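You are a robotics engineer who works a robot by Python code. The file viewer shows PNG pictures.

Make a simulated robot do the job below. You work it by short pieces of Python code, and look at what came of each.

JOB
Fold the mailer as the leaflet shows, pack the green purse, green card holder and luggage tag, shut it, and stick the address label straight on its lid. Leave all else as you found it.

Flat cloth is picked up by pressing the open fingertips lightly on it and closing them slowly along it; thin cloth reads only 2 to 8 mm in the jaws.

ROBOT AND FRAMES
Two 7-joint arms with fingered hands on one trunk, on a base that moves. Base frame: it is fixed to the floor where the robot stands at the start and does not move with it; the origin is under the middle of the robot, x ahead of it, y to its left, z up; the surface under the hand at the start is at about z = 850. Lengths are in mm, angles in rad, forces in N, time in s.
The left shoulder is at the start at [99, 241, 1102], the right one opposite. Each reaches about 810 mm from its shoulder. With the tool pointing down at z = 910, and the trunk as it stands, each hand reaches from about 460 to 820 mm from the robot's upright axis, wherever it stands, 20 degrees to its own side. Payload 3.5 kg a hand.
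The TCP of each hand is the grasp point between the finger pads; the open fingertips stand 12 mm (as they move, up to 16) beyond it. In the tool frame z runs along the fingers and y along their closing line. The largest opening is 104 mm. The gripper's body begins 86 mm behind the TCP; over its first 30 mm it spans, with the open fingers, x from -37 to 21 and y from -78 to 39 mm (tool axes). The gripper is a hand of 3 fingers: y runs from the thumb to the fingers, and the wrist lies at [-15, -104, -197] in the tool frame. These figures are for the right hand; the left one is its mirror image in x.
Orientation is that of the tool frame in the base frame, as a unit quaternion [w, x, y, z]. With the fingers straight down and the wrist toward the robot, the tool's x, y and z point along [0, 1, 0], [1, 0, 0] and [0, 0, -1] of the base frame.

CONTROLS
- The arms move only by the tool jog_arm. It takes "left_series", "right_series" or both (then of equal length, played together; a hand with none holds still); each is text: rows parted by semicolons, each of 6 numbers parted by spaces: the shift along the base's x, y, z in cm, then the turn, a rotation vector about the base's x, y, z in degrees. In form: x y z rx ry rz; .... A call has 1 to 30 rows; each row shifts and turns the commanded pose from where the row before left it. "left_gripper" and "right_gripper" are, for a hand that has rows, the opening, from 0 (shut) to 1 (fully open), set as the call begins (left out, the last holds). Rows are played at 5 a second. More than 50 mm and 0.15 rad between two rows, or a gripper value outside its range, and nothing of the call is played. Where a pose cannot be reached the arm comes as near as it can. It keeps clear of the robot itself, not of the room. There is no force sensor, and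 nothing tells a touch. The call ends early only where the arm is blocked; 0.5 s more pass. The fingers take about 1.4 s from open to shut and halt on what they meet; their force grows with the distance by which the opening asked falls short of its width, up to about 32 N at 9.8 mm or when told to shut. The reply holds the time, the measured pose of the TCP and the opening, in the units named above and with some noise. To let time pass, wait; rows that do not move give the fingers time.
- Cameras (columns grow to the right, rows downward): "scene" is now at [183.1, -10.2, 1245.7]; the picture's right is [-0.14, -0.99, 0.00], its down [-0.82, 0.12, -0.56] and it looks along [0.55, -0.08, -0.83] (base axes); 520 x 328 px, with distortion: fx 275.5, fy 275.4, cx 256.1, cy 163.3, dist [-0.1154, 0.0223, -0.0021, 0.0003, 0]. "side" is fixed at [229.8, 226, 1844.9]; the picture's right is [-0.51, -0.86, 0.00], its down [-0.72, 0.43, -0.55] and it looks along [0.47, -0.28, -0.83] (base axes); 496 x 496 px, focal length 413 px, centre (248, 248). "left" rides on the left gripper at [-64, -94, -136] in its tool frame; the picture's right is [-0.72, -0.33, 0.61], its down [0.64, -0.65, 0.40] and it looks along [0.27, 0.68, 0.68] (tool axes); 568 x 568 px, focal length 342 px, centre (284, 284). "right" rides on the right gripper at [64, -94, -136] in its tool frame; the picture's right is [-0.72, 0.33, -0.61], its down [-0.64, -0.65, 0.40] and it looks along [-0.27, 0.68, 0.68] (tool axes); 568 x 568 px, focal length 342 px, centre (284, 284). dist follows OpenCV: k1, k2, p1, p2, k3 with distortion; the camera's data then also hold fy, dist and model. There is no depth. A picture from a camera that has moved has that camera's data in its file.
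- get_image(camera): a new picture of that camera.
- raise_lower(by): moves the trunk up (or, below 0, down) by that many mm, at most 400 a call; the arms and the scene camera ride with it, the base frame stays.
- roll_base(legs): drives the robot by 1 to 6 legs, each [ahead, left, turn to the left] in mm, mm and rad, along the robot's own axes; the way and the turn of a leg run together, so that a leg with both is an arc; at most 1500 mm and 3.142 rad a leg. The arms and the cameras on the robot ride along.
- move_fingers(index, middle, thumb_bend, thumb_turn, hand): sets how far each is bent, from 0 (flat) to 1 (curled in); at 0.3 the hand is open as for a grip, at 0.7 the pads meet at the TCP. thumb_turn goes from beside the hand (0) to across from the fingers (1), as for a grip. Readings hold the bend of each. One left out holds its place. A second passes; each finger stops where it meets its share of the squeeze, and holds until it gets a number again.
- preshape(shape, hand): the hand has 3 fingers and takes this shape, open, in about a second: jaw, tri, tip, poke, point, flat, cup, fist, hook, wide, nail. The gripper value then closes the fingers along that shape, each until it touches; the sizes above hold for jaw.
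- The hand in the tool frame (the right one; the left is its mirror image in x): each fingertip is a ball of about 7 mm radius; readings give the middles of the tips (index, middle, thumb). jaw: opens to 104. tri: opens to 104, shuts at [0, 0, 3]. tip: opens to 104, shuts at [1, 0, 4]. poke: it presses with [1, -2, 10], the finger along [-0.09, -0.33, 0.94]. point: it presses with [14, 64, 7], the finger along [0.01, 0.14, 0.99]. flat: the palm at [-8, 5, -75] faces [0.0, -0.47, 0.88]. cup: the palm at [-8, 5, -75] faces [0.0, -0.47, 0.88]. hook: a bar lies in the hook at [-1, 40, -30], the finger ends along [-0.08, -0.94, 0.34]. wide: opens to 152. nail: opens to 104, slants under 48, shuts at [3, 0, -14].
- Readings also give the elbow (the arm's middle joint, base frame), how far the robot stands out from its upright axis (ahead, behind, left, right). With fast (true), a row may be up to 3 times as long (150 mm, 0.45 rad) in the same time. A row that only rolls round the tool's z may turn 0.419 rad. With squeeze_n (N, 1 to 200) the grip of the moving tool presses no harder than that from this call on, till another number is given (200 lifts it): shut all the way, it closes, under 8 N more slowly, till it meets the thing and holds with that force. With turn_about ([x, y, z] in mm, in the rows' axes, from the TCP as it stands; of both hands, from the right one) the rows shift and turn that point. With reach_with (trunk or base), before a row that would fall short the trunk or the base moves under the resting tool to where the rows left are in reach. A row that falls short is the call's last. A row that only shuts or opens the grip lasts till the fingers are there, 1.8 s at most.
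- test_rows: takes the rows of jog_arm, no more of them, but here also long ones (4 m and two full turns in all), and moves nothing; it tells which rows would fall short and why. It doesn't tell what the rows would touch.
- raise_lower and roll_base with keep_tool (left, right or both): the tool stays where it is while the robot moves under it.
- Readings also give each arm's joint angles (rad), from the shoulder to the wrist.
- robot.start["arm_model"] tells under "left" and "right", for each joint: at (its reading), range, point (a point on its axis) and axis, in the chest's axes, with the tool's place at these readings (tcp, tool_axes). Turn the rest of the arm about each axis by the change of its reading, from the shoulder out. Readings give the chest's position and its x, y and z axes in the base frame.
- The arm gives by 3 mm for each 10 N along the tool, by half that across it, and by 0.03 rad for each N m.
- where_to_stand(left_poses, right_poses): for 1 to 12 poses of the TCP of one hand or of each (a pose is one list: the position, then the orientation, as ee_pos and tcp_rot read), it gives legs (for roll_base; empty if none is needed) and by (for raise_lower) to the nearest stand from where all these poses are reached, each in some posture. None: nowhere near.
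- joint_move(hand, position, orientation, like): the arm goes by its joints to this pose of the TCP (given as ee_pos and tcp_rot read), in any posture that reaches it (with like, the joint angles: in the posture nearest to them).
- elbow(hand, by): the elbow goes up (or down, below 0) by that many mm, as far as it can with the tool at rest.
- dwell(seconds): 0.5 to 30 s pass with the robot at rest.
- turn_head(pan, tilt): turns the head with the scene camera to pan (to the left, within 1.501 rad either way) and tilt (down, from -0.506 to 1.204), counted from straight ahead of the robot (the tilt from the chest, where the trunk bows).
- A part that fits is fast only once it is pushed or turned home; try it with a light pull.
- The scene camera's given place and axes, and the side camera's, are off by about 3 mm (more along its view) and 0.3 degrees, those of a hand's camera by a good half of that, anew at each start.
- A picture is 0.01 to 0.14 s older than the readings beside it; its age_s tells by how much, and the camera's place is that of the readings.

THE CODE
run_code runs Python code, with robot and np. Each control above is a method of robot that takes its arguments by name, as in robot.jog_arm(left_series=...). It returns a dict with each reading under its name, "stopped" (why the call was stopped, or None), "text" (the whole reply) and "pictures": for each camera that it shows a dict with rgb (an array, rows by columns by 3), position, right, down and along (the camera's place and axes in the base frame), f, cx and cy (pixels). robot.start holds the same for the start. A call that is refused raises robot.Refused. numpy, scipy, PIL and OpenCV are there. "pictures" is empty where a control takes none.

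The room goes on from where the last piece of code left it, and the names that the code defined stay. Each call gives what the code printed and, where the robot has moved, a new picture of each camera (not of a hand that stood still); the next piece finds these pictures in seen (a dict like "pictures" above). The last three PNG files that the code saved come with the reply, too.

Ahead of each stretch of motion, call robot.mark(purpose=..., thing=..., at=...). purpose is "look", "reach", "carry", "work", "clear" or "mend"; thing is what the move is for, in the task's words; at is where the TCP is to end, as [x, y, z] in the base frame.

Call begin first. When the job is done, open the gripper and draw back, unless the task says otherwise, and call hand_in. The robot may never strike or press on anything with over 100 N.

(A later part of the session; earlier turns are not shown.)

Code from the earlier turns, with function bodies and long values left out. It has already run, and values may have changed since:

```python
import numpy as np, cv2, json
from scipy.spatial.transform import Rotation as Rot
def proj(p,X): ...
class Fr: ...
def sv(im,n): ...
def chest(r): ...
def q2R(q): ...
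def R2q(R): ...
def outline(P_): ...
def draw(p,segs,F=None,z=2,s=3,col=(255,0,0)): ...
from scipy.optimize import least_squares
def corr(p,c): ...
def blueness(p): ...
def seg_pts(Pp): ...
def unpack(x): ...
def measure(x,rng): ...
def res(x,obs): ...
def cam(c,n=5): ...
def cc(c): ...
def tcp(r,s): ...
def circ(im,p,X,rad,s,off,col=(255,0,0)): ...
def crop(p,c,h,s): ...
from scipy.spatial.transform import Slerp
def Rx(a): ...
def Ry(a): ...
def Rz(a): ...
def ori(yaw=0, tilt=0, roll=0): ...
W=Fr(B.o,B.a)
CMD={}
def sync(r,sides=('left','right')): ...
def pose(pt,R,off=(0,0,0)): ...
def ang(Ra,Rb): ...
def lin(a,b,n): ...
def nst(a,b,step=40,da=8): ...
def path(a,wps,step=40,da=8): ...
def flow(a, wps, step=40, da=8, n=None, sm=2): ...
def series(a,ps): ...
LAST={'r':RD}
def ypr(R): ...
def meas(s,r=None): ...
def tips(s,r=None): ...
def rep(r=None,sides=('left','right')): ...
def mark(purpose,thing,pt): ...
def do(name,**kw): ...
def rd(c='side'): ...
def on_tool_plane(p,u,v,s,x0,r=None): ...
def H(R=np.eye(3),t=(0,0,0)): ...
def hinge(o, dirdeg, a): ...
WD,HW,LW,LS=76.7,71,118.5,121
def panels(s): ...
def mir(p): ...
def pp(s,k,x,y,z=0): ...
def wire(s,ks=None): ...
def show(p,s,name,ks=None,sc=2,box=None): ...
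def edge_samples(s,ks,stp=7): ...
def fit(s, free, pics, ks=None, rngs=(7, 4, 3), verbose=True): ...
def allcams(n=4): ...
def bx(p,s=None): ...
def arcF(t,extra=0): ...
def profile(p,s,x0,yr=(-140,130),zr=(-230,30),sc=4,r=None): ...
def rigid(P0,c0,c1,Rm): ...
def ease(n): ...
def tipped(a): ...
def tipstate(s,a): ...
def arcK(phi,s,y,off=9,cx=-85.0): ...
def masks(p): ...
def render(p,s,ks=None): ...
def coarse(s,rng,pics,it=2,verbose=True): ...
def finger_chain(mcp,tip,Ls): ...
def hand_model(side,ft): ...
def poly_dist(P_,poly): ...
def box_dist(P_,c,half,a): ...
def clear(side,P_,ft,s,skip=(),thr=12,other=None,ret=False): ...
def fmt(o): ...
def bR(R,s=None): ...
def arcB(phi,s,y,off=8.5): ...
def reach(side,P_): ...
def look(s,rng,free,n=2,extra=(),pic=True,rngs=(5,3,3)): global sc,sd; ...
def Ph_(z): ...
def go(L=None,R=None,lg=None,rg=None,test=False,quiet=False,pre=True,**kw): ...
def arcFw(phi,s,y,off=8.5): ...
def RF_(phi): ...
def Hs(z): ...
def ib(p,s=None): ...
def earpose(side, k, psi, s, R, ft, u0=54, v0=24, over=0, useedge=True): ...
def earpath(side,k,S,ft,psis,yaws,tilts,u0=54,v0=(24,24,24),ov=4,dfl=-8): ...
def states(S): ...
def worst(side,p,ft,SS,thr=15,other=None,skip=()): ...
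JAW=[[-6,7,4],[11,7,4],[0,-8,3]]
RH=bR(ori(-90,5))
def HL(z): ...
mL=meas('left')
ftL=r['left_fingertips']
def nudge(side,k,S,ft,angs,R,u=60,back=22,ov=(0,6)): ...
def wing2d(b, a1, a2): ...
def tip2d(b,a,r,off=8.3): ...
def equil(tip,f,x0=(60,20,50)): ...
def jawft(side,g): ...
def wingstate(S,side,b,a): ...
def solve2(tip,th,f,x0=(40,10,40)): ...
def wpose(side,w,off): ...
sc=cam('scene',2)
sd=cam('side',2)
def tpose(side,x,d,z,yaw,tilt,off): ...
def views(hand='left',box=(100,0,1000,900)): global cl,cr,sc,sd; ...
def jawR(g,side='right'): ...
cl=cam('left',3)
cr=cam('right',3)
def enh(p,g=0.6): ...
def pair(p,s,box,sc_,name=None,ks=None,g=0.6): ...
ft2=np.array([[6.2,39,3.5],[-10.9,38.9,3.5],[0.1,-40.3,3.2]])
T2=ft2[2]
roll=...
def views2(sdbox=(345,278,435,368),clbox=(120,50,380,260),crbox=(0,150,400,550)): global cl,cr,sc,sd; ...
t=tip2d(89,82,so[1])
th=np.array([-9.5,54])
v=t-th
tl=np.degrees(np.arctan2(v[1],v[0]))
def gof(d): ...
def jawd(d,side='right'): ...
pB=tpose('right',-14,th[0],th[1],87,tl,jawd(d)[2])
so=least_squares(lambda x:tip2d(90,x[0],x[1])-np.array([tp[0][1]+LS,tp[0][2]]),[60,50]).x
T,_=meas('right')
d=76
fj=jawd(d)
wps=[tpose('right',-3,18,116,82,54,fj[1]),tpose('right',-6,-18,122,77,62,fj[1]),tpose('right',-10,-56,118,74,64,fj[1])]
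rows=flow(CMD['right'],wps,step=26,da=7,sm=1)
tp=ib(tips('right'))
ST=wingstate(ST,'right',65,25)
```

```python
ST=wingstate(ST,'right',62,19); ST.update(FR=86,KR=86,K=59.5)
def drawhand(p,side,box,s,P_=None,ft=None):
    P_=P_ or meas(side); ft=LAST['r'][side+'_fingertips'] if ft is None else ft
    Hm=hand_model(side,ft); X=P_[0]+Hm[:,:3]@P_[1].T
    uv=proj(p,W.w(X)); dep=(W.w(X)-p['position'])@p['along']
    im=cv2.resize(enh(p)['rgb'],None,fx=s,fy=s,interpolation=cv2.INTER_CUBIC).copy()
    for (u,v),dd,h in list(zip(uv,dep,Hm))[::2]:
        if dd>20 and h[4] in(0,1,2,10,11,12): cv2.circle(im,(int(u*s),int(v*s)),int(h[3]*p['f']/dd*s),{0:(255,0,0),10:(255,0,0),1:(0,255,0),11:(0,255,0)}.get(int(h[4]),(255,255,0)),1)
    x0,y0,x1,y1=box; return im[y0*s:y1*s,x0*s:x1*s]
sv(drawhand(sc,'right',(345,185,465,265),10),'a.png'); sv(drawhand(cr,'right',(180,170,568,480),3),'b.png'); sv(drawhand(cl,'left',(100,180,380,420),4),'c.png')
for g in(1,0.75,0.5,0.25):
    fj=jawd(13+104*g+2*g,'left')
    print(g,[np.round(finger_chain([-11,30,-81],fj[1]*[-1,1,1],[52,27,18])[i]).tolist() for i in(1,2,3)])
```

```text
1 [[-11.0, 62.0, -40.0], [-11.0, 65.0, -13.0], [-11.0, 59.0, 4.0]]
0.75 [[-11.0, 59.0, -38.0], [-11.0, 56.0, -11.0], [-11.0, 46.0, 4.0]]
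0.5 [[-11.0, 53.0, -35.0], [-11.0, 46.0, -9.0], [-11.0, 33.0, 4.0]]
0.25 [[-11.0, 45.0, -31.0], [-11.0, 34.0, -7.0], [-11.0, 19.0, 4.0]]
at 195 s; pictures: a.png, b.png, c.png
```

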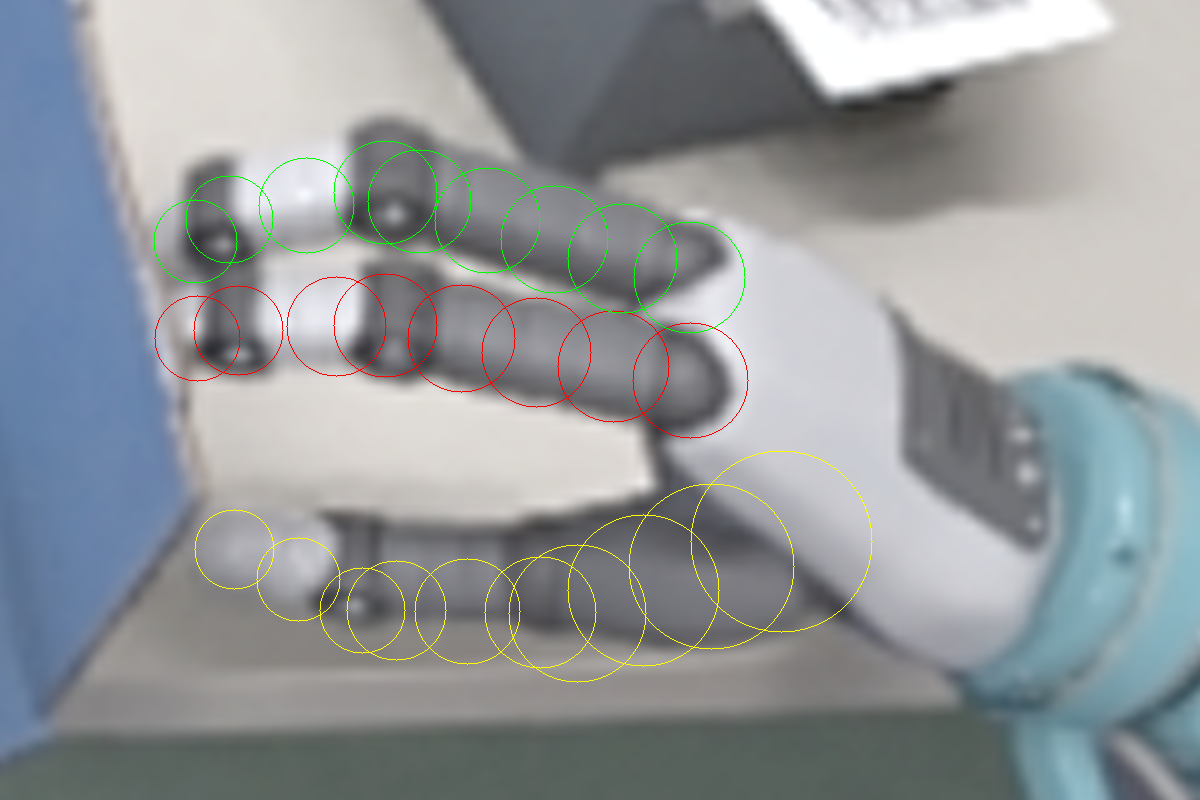

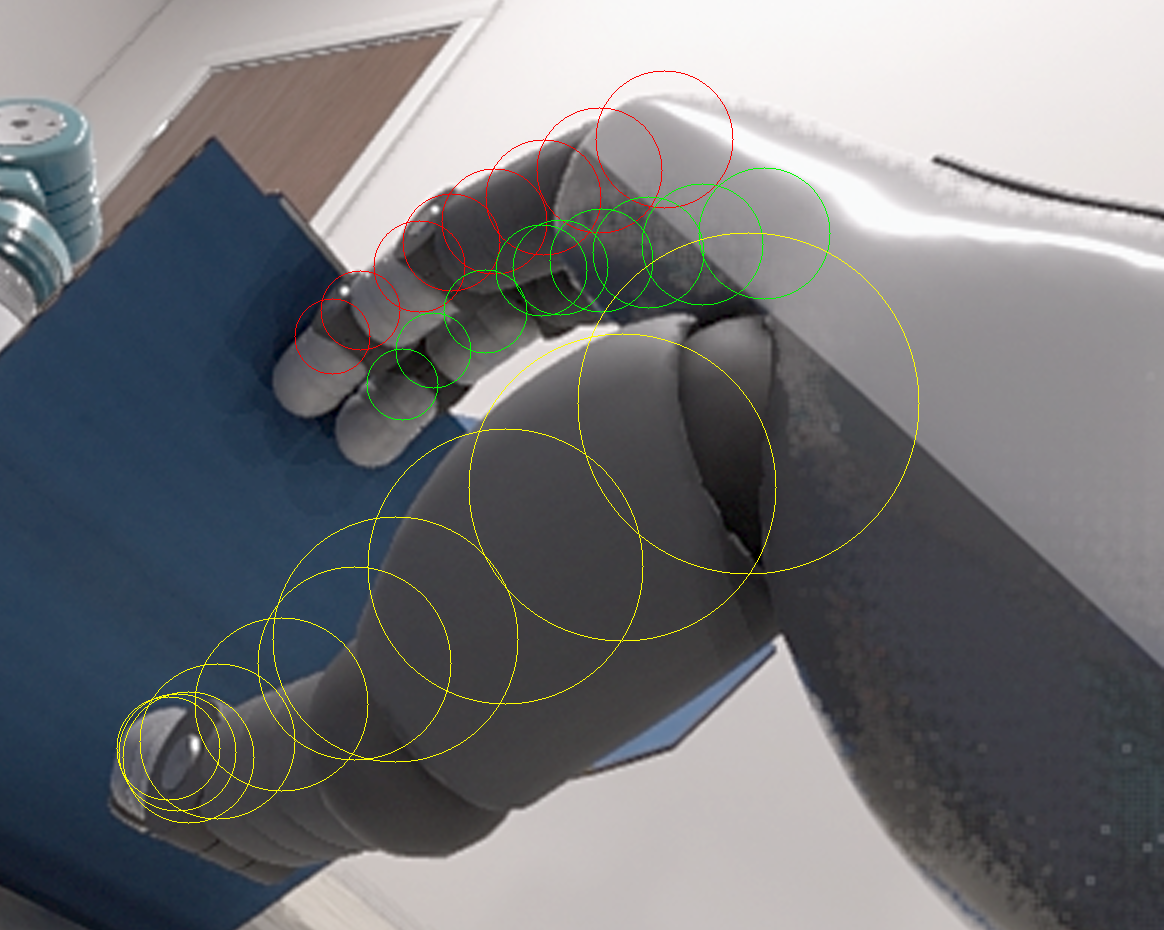

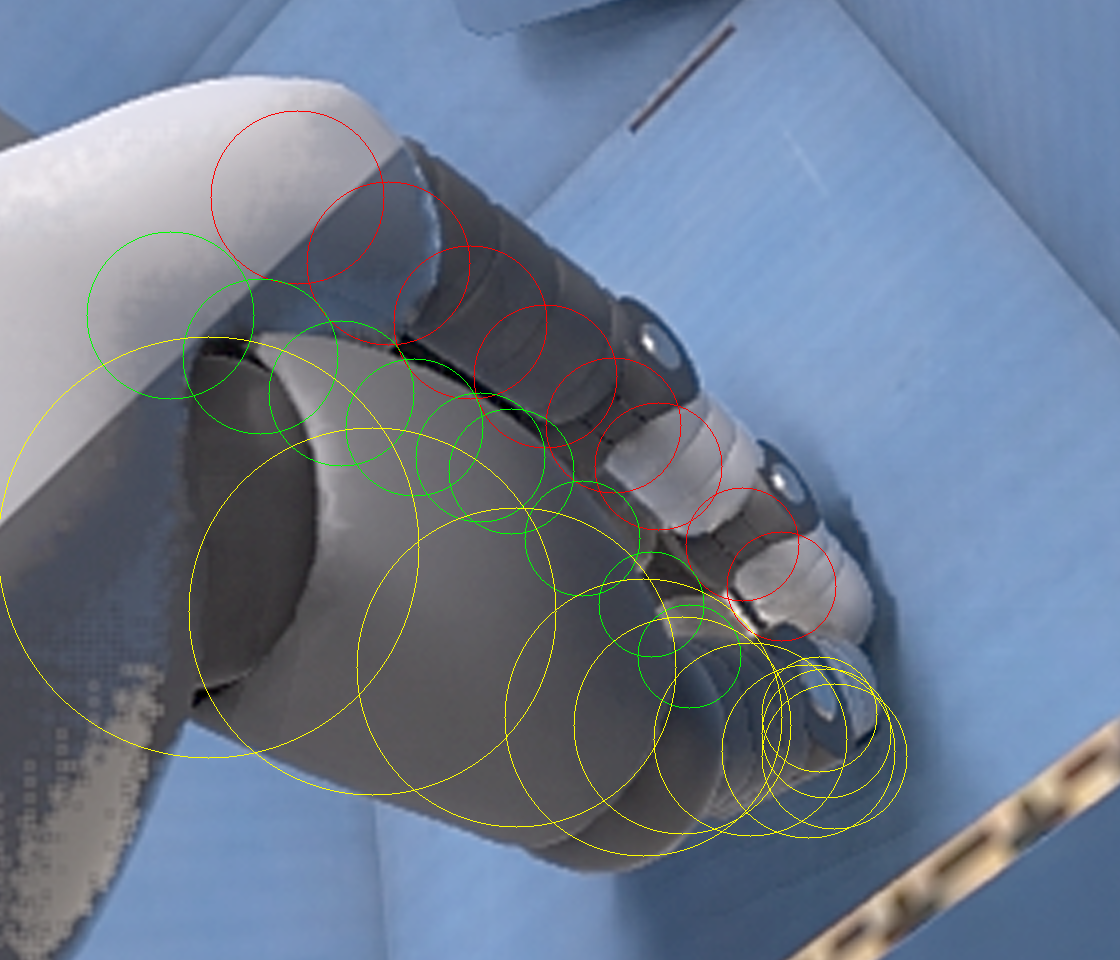

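```python
def wideL(h):
    z=np.interp(h,[7,33,59,70,84],[4,4,3.5,-1,-12]); return np.array([[-6,h,z-1],[11,h,z],[0,-h-1,z-1.5]])
def RV(roll=8,pitch=2): return bR(Ry(-roll)@ori(0,0,-90+pitch))
Rv=RV(); print(Rv.round(2))
def PV(z,x=0,y=101.5,roll=8,pitch=2): return pose(bx([x,y,z]),RV(roll,pitch))
for h,K,z in((70,60,94),(70,60,90),(45,74,88),(17,88,84),(17,88,80)):
    print(h,K,z,fmt(clear('left',PV(z),wideL(h),dict(ST,F=K+2,K=K),thr=12)))
top=PV(122,y=118)
wps=[HL(16),HL(62),pose(bx([-18,85,112]),Slerp([0,1],Rot.from_matrix([RH,Rv]))(0.3).as_matrix()),top]
trL=[HL(14)]+flow(HL(14),wps[1:],step=36,da=8.3,sm=1)
mR=meas('right'); ftR=LAST['r']['right_fingertips']
for p in trL: print(ib(p[0]),fmt(clear('left',p,JAW,ST,thr=16,other=(mR,ftR))))
print(fmt(clear('left',top,wideL(84),ST,thr=25)))
print(reach('left',trL+[PV(100),PV(75)]))
```

```text
[[ 0.1  1.  -0. ]
 [ 0.  -0.  -1. ]
 [-1.   0.1 -0. ]]
70 60 94 FL/thtip:-0.7 FL/thumb:3.0 KL/middle:5.5 KL/midtip:5.5
70 60 90 FL/thtip:-4.5 FL/thumb:0.2 KL/middle:1.9 KL/midtip:1.9
45 74 88 KL/middle:1.1 KL/midtip:2.5 FL/thtip:2.7 FL/thumb:3.9
17 88 84 KL/middle:1.6 KL/midtip:5.4 FL/thumb:10.9 FL/thtip:11.4
17 88 80 KL/middle:-2.3 KL/midtip:3.1 FL/thumb:6.9 FL/thtip:7.5
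[-25.  48.  14.] base/thtip:0.6 base/idxtip:1.4 base/midtip:1.4 table/thtip:2.8 table/idxtip:3.6 table/midtip:3.6 base/middle:12.2 table/middle:14.4 base/index:15.4
[-24.7  49.5  45.7] 
[-23.7  54.6  67.9] 
[-22.2  62.9  82.1] 
[-20.5  71.9  94.3] 
[-18.7  80.2 105. ] 
[-16.9  86.3 111.3] 
[-15.1  90.4 113.6] 
[-13.2  93.8 114.7] 
[-11.3  97.3 115.7] 
[ -9.4 100.7 116.8] 
[ -7.5 104.2 117.8] 
[ -5.7 107.6 118.9] 
[ -3.8 111.1 119.9] 
[ -1.9 114.5 121. ] 
[  0. 118. 122.] 

every row is in reach
at 195 s; pictures: scene, side
```

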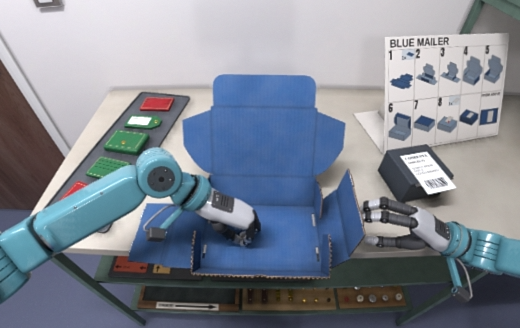

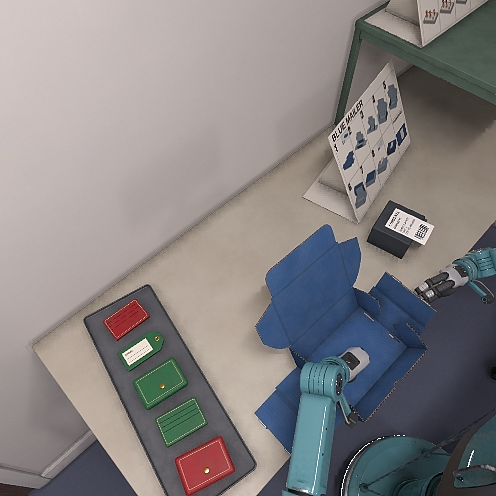

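```python
top=PV(112,y=106,roll=5)
wps=[HL(62),pose(bx([-18,85,112]),Slerp([0,1],Rot.from_matrix([RH,top[1]]))(0.3).as_matrix()),top]
trL=[HL(8),HL(16)]+flow(HL(16),wps,step=36,da=8.3,sm=1)
for p in trL[2:]: 
    o=clear('left',p,JAW,ST,thr=14,other=(mR,ftR))
    if o: print(ib(p[0]),fmt(o))
pR=tpose('right',-11,-72,112,73,64,jawd(76)[1])
mark('reach','mailer left ears',top[0])
r=go(L=trL,R=lin(CMD['right'],pR,1))
r=do('preshape',shape='wide',hand='left'); rep(r,['left']); print(r['left_fingertips'])
ST=wingstate(ST,'right',55,18)
ST=look(ST,{'K':(50,70,1)},['x','y','a','K','oR'],n=3,pic=False)
cl=cam('left',2); cr=cam('right',1)
pair(sc,ST,(130,150,380,310),4,'a.png'); pair(sd,ST,(240,320,380,460),6,'b.png'); pair(cl,ST,(0,100,568,568),2,'c.png')
```

```text
left T [-168.7  101.1  110.4] ypr [-68.9  67.3 -84.8] err [-0.7 -1.7 -1.6] aerr [ 0.   0.2 -0.2] gap 8.7 bend [0.71, 0.71, 0.69, 1.0]
   tips [[-164.9, 98.5, 116.9], [-162.5, 97.9, 98.9], [-187.4, 96.3, 111.6]] q [0.099, 0.703, -0.44, 1.902, 2.307, -0.412, -0.211]
right T [-203.8 -211.7   78.1] ypr [71.5 64.1  0.1] err [-0.2 -0.4 -1.7] aerr [ 0.1  0.1 -0. ] gap 61.1 bend [0.46, 0.46, 0.47, 1.0]
   tips [[-203.4, -190.4, 110.2], [-186.5, -196.0, 110.4], [-207.5, -224.8, 41.8]] q [0.937, 1.213, -1.662, 1.607, 0.445, 1.143, 0.525]
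left T [-168.5  101.2  110.2] ypr [-68.8  67.3 -84.8] err [-0.5 -1.5 -1.8] aerr [ 0.   0.2 -0.1] gap 144.7 bend [0.18, 0.17, 0.0, 1.0]
   tips [[-90.9, 110.0, 123.4], [-85.7, 110.4, 106.7], [-249.4, 115.3, 102.7]] q [0.099, 0.703, -0.44, 1.902, 2.307, -0.412, -0.211]
[[-6.3, 78.2, -11.1], [10.8, 82.0, -11.0], [1.1, -81.5, -11.8]]
coarse {'K': 61.0}
350 medres 0.29 {'x': '-175.6+-0.2', 'y': '2.8+-0.3', 'a': '-1.6+-0.1', 'K': '59.2+-0.1', 'oR': '60.1+-0.2'}
at 200 s; pictures: scene, right, left, side, a.png, b.png
```

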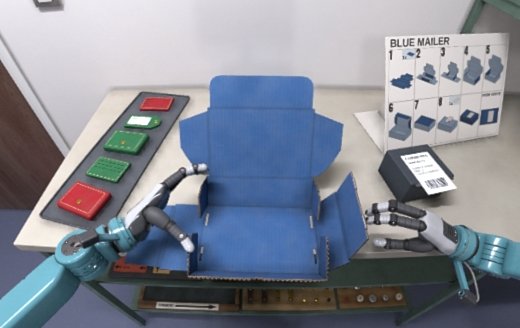

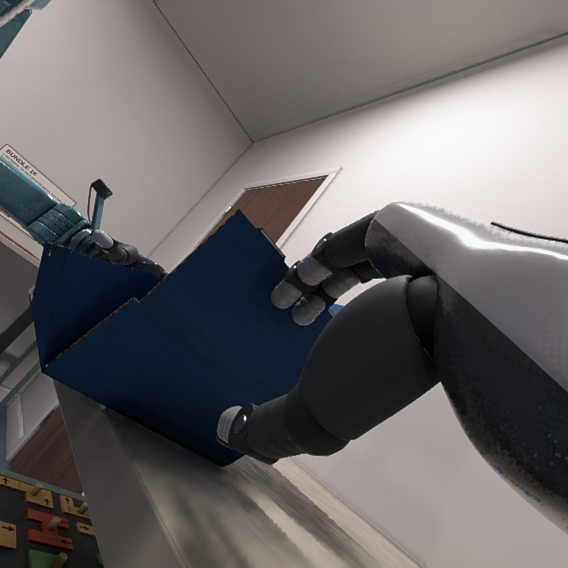

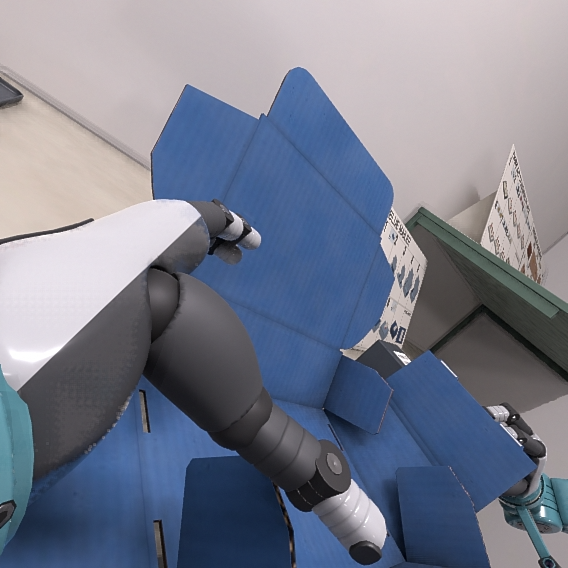

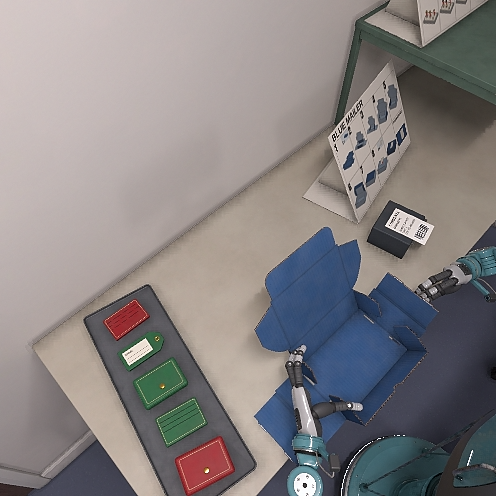

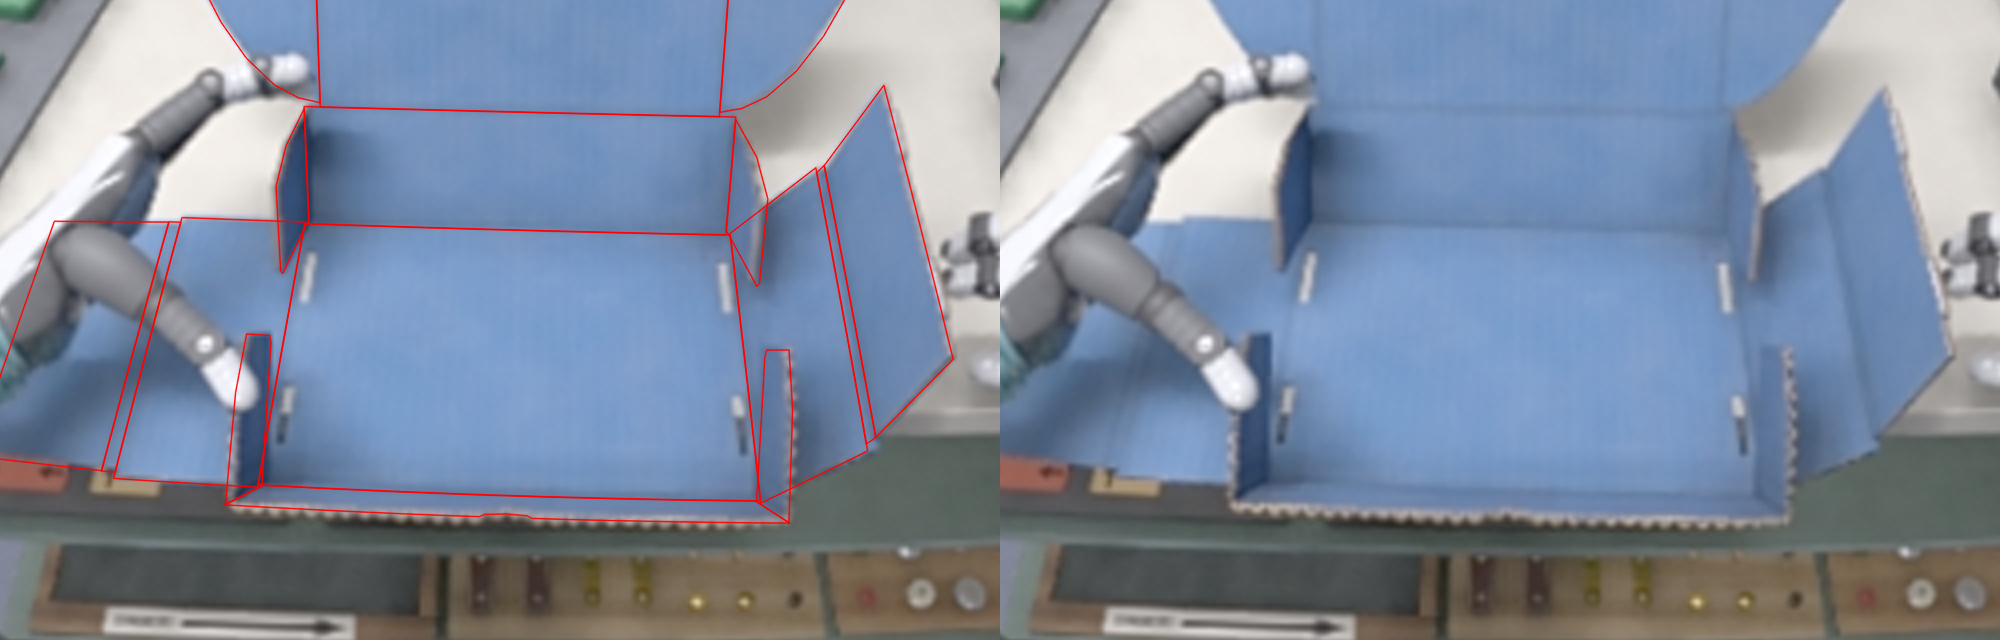

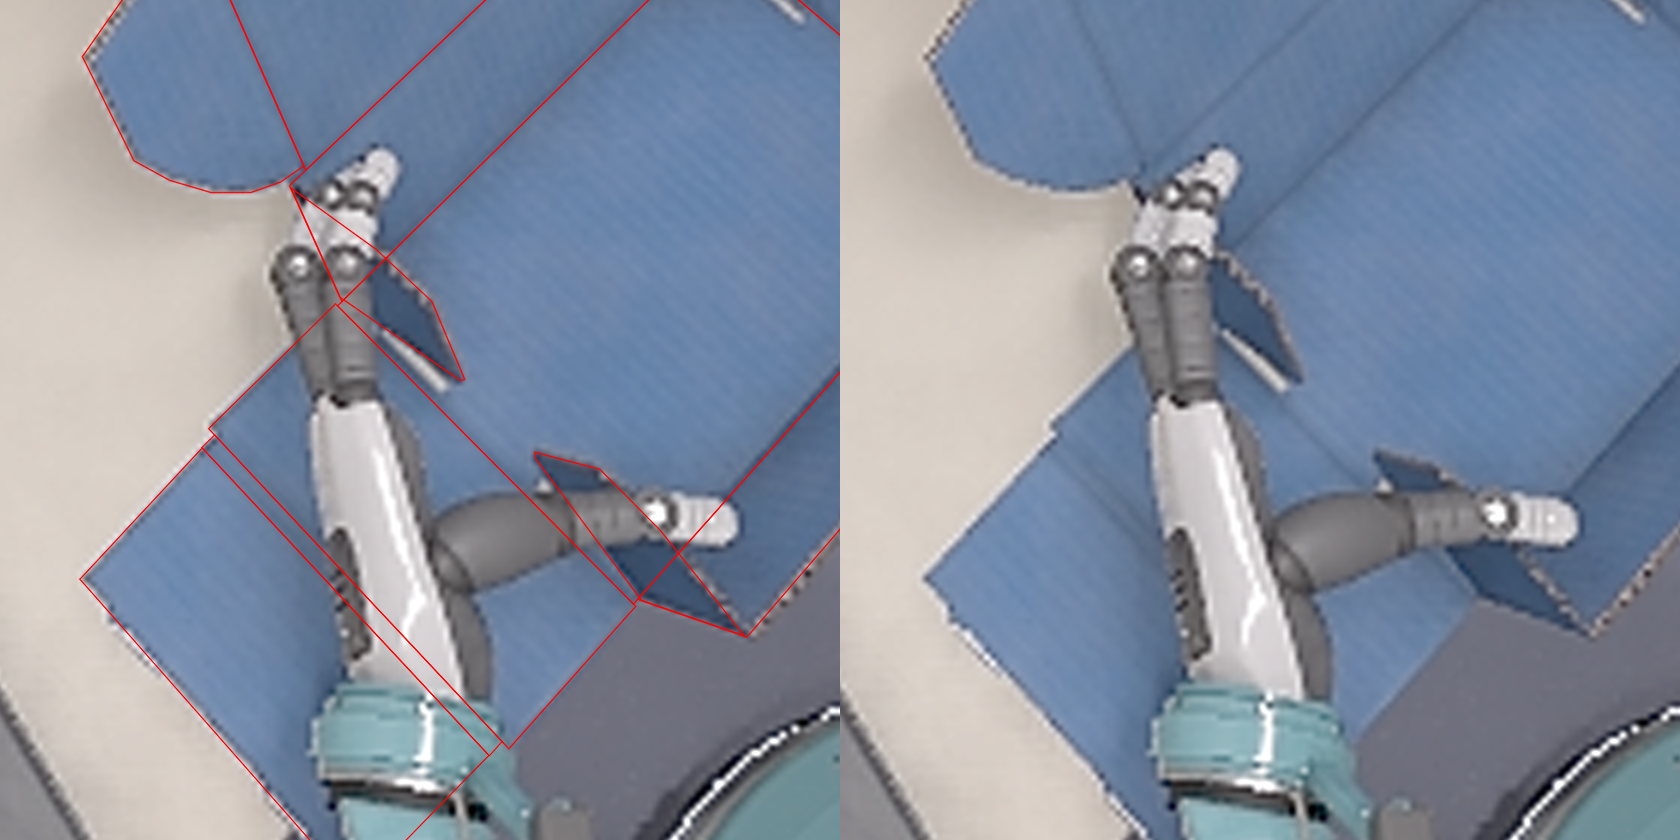

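```python
T,_=meas('left'); CMD['left']=(T.copy(),CMD['left'][1])
ST['F']=62
ftW=np.array(r['left_fingertips'])
def PV(z,x=1,y=88.5,roll=4.5,pitch=8): return pose(bx([x,y,z]),RV(roll,pitch))
for z in(96,92,88,84): print(z,ib(PV(z)[0]+ftW@PV(z)[1].T).round(0).tolist(),fmt(clear('left',PV(z),ftW,ST,thr=12)))
```

```text
96 [[78.0, 99.0, 110.0], [83.0, 101.0, 93.0], [-80.0, 100.0, 90.0]] KL/middle:11.1 KL/midtip:11.1 FL/thtip:11.3
92 [[78.0, 99.0, 106.0], [83.0, 101.0, 89.0], [-80.0, 100.0, 86.0]] KL/middle:7.5 KL/midtip:7.5 FL/thtip:7.7 FL/thumb:9.3
88 [[78.0, 99.0, 102.0], [83.0, 101.0, 85.0], [-80.0, 100.0, 82.0]] KL/middle:3.9 KL/midtip:3.9 FL/thtip:4.1 FL/thumb:5.7
84 [[78.0, 99.0, 98.0], [83.0, 101.0, 81.0], [-80.0, 100.0, 78.0]] KL/middle:0.3 KL/midtip:0.3 FL/thtip:0.6 FL/thumb:2.1 KL/index:11.3 KL/idxtip:11.7
at 200 s; pictures: none, as the robot has not moved
```

```python
rows=flow(CMD['left'],[PV(96),PV(84)],step=14,sm=1)+[PV(78),PV(74)]
mark('reach','mailer left ears',rows[-1][0])
r=go(L=rows); print(ib(tips('left')),r['left_fingertips'])
mark('work','mailer front and back walls',PV(70)[0])
r=go(L=[PV(72,roll=5.5),PV(70.5,roll=6.5),PV(69.5,roll=7.5)],lg=0.52); print(ib(tips('left')),r['left_fingertips'])
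ST.update(F=74,K=72)
ST=look(ST,{'K':(56,92,1)},['x','y','a','K','oR'],n=3,pic=False)
cl=cam('left',2)
pair(sc,ST,(130,150,380,310),4,'a.png'); pair(sd,ST,(260,330,380,450),7,'b.png'); sv(pair(cl,ST,(100,168,568,568),2),'c.png')
```

```text
left T [-171.2   91.5   80.2] ypr [-28.6  27.4 -80.8] err [0.9 0.3 6.2] aerr [0.2 0.3 0.1] gap 151.8 bend [0.14, 0.15, 0.0, 1.0]
   tips [[-89.7, 102.6, 94.4], [-86.9, 103.4, 79.2], [-255.1, 105.3, 85.5]] q [0.136, 0.735, -0.539, 1.892, 2.21, -0.332, -0.18]
[[ 83.  102.2  94.4]
 [ 85.8 103.1  79.2]
 [-82.4 100.3  85.5]] [[-6.2, 82.0, -14.3], [9.1, 83.7, -13.0], [-9.7, -83.6, -13.1]]
left T [-170.8   92.1   77.4] ypr [-39.6  38.8 -79.3] err [1.3 0.9 7.9] aerr [0.4 0.8 0.3] gap 98.3 bend [0.37, 0.35, 0.35, 0.92]
   tips [[-121.6, 86.5, 88.7], [-117.2, 87.4, 74.6], [-230.5, 89.8, 84.5]] q [0.101, 0.688, -0.487, 1.871, 2.213, -0.374, -0.258]
[[ 51.6  85.2  88.7]
 [ 56.   86.2  74.6]
 [-57.3  85.5  84.5]] [[-6.1, 50.3, 3.6], [8.4, 53.0, 4.7], [-14.4, -58.4, 1.6]]
coarse {'K': 91.0}
258 medres 0.46 {'x': '-180.7+-0.3', 'y': '1.7+-0.3', 'a': '-3.8+-0.1', 'K': '89.8+-0.1', 'oR': '59.6+-0.2'}
at 205 s; pictures: scene, left, side, a.png, b.png, c.png
```

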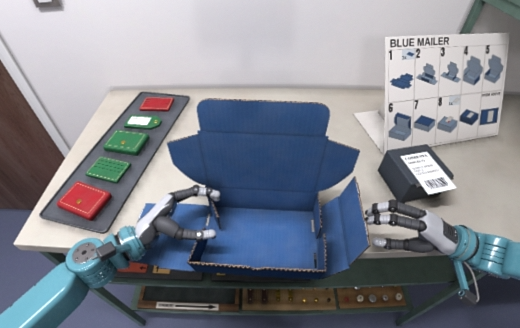

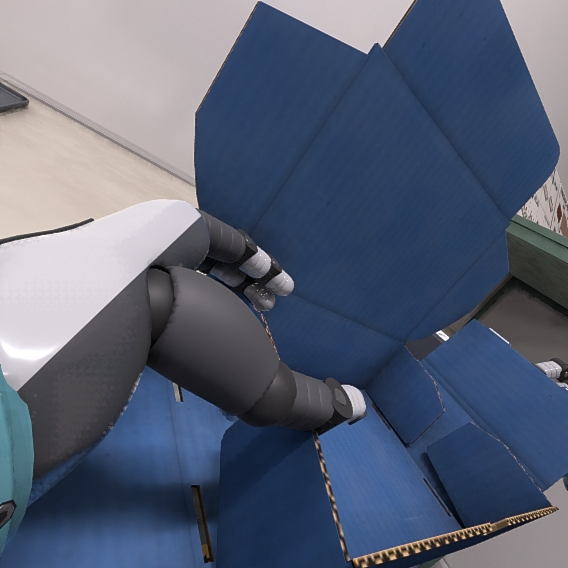

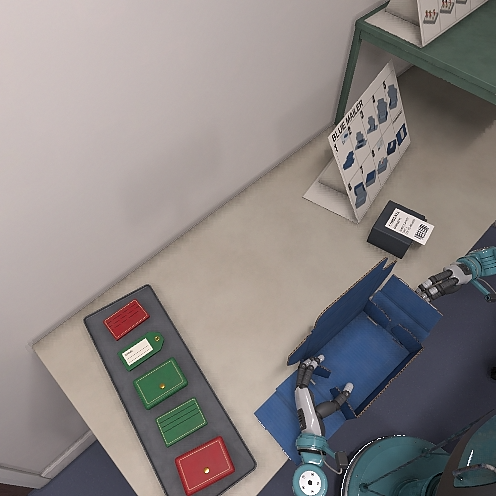

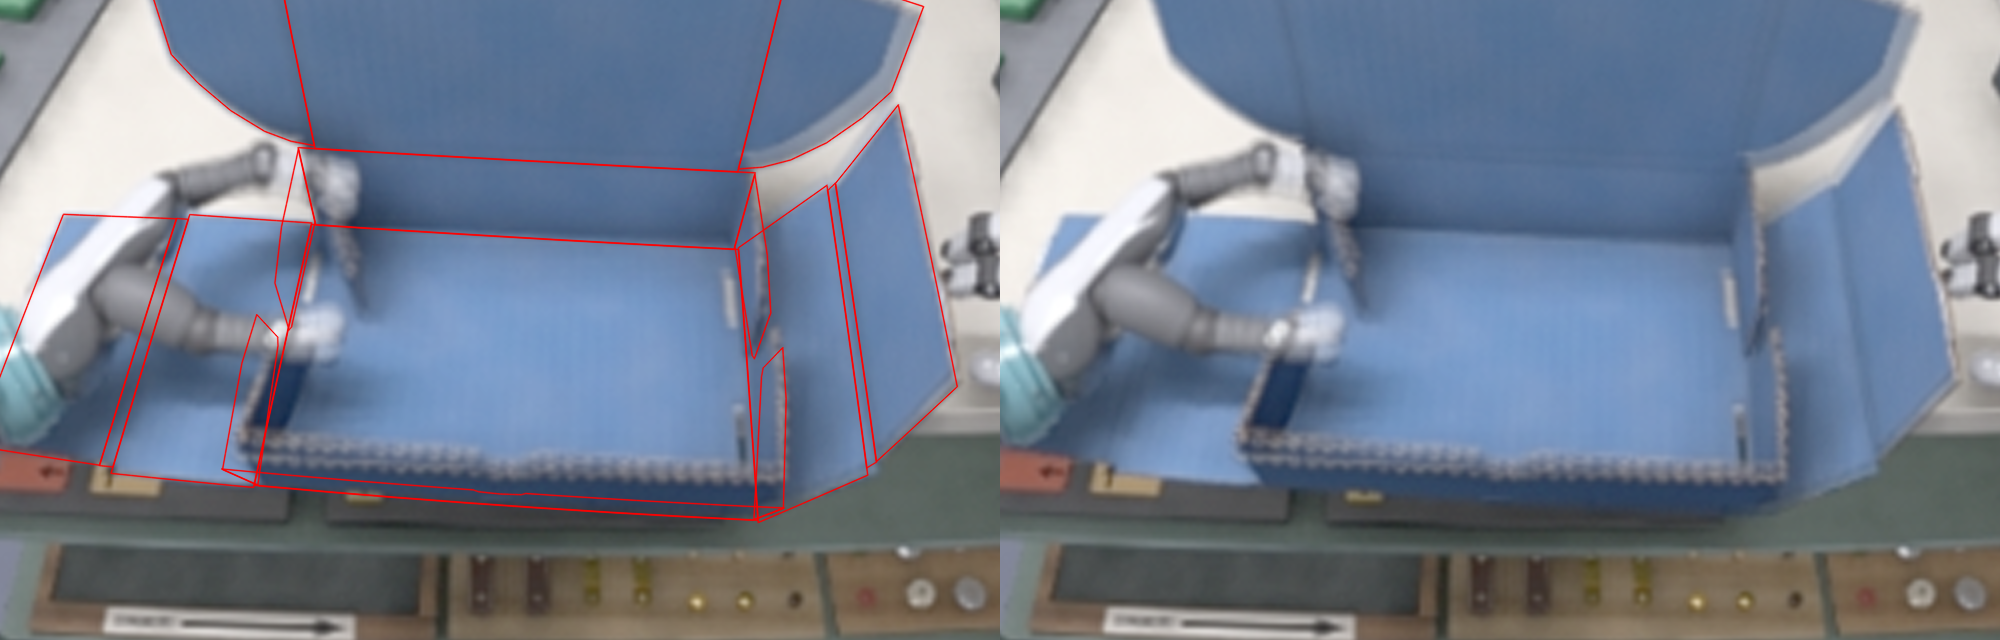

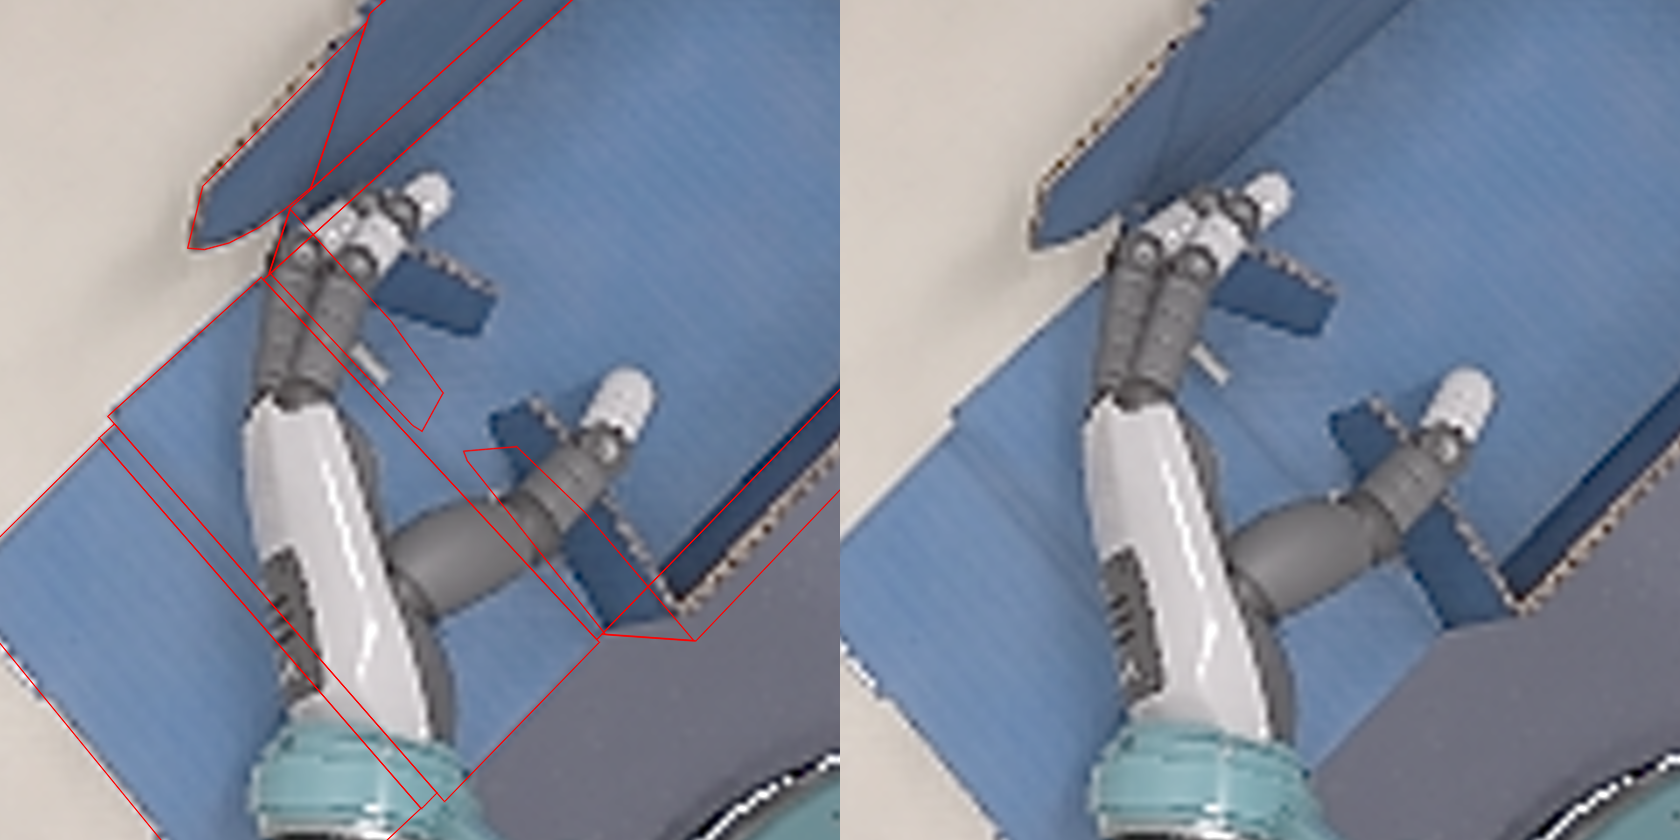

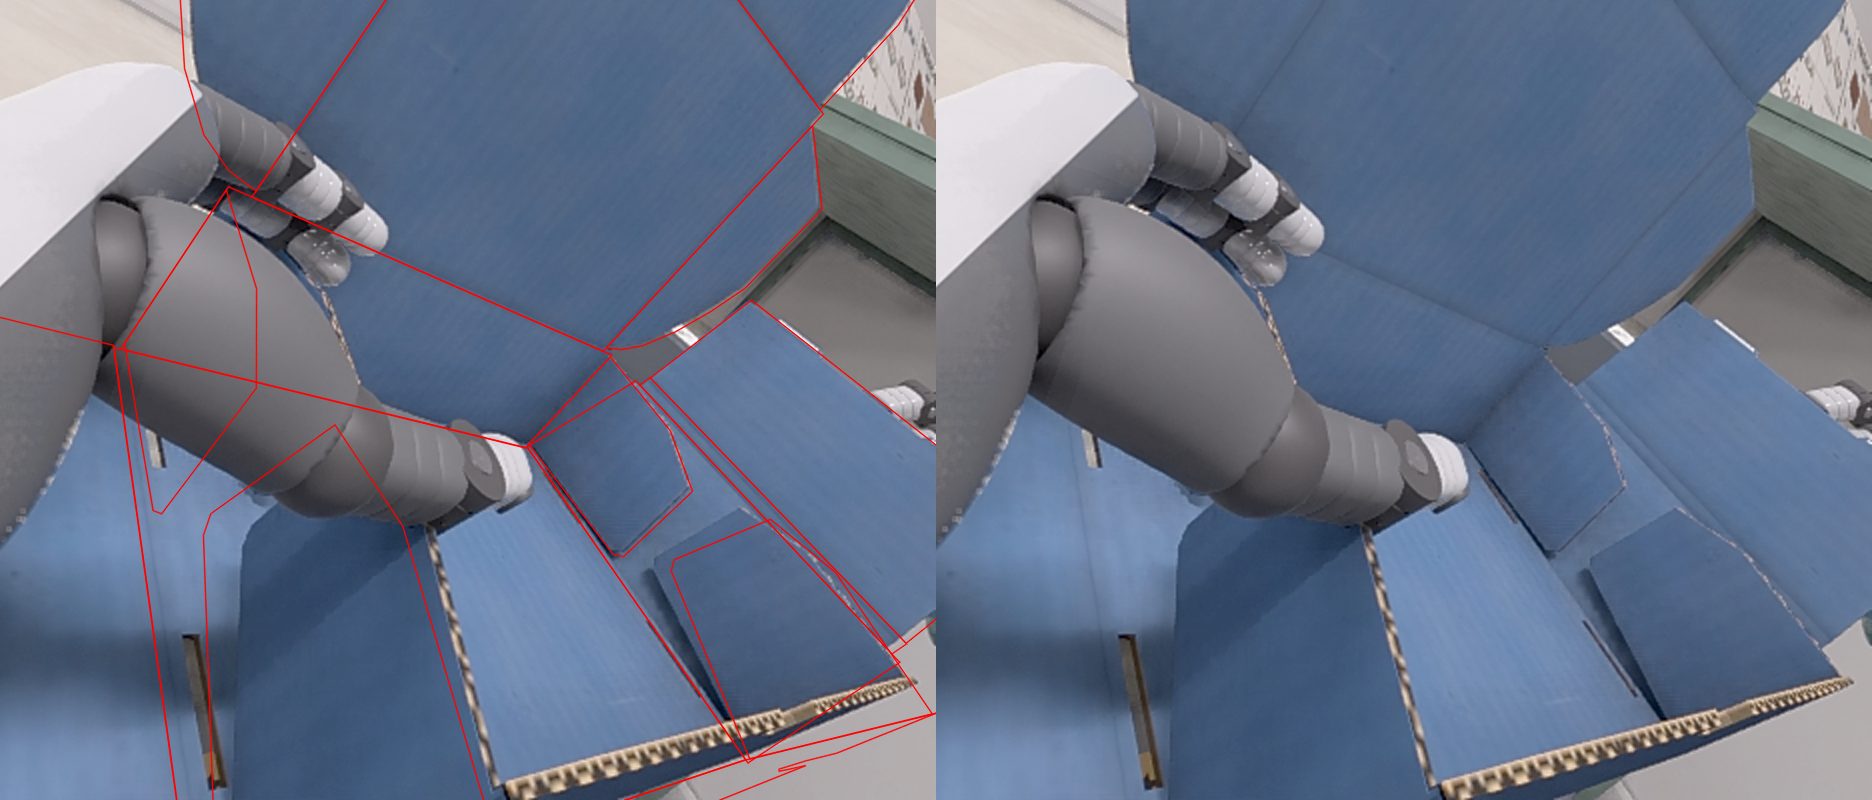

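```python
ST.update(F=83,KL=119,FL=103)
ST=look(ST,None,['x','y','a','K','oR','iR','lid'],n=4,pic=False)
cl=cam('left',2); cr=cam('right',2)
pair(sc,ST,(130,90,380,300),4,'a.png'); pair(sd,ST,(260,260,450,450),5,'b.png'); pair(cr,ST,(0,100,400,500),2,'c.png')
r=robot.get_image(camera='left'); print([k for k in r.keys()][:30])
```

```text
287 medres 0.3 {'x': '-179.4+-0.4', 'y': '1.3+-0.3', 'a': '-3.5+-0.1', 'K': '89.8+-0.5', 'oR': '57.0+-0.8', 'iR': '14.1+-1.5', 'lid': '-0.2+-0.6'}
['stopped', 'text', 'taken', 'pictures']
at 205 s; pictures: a.png, b.png, c.png
```

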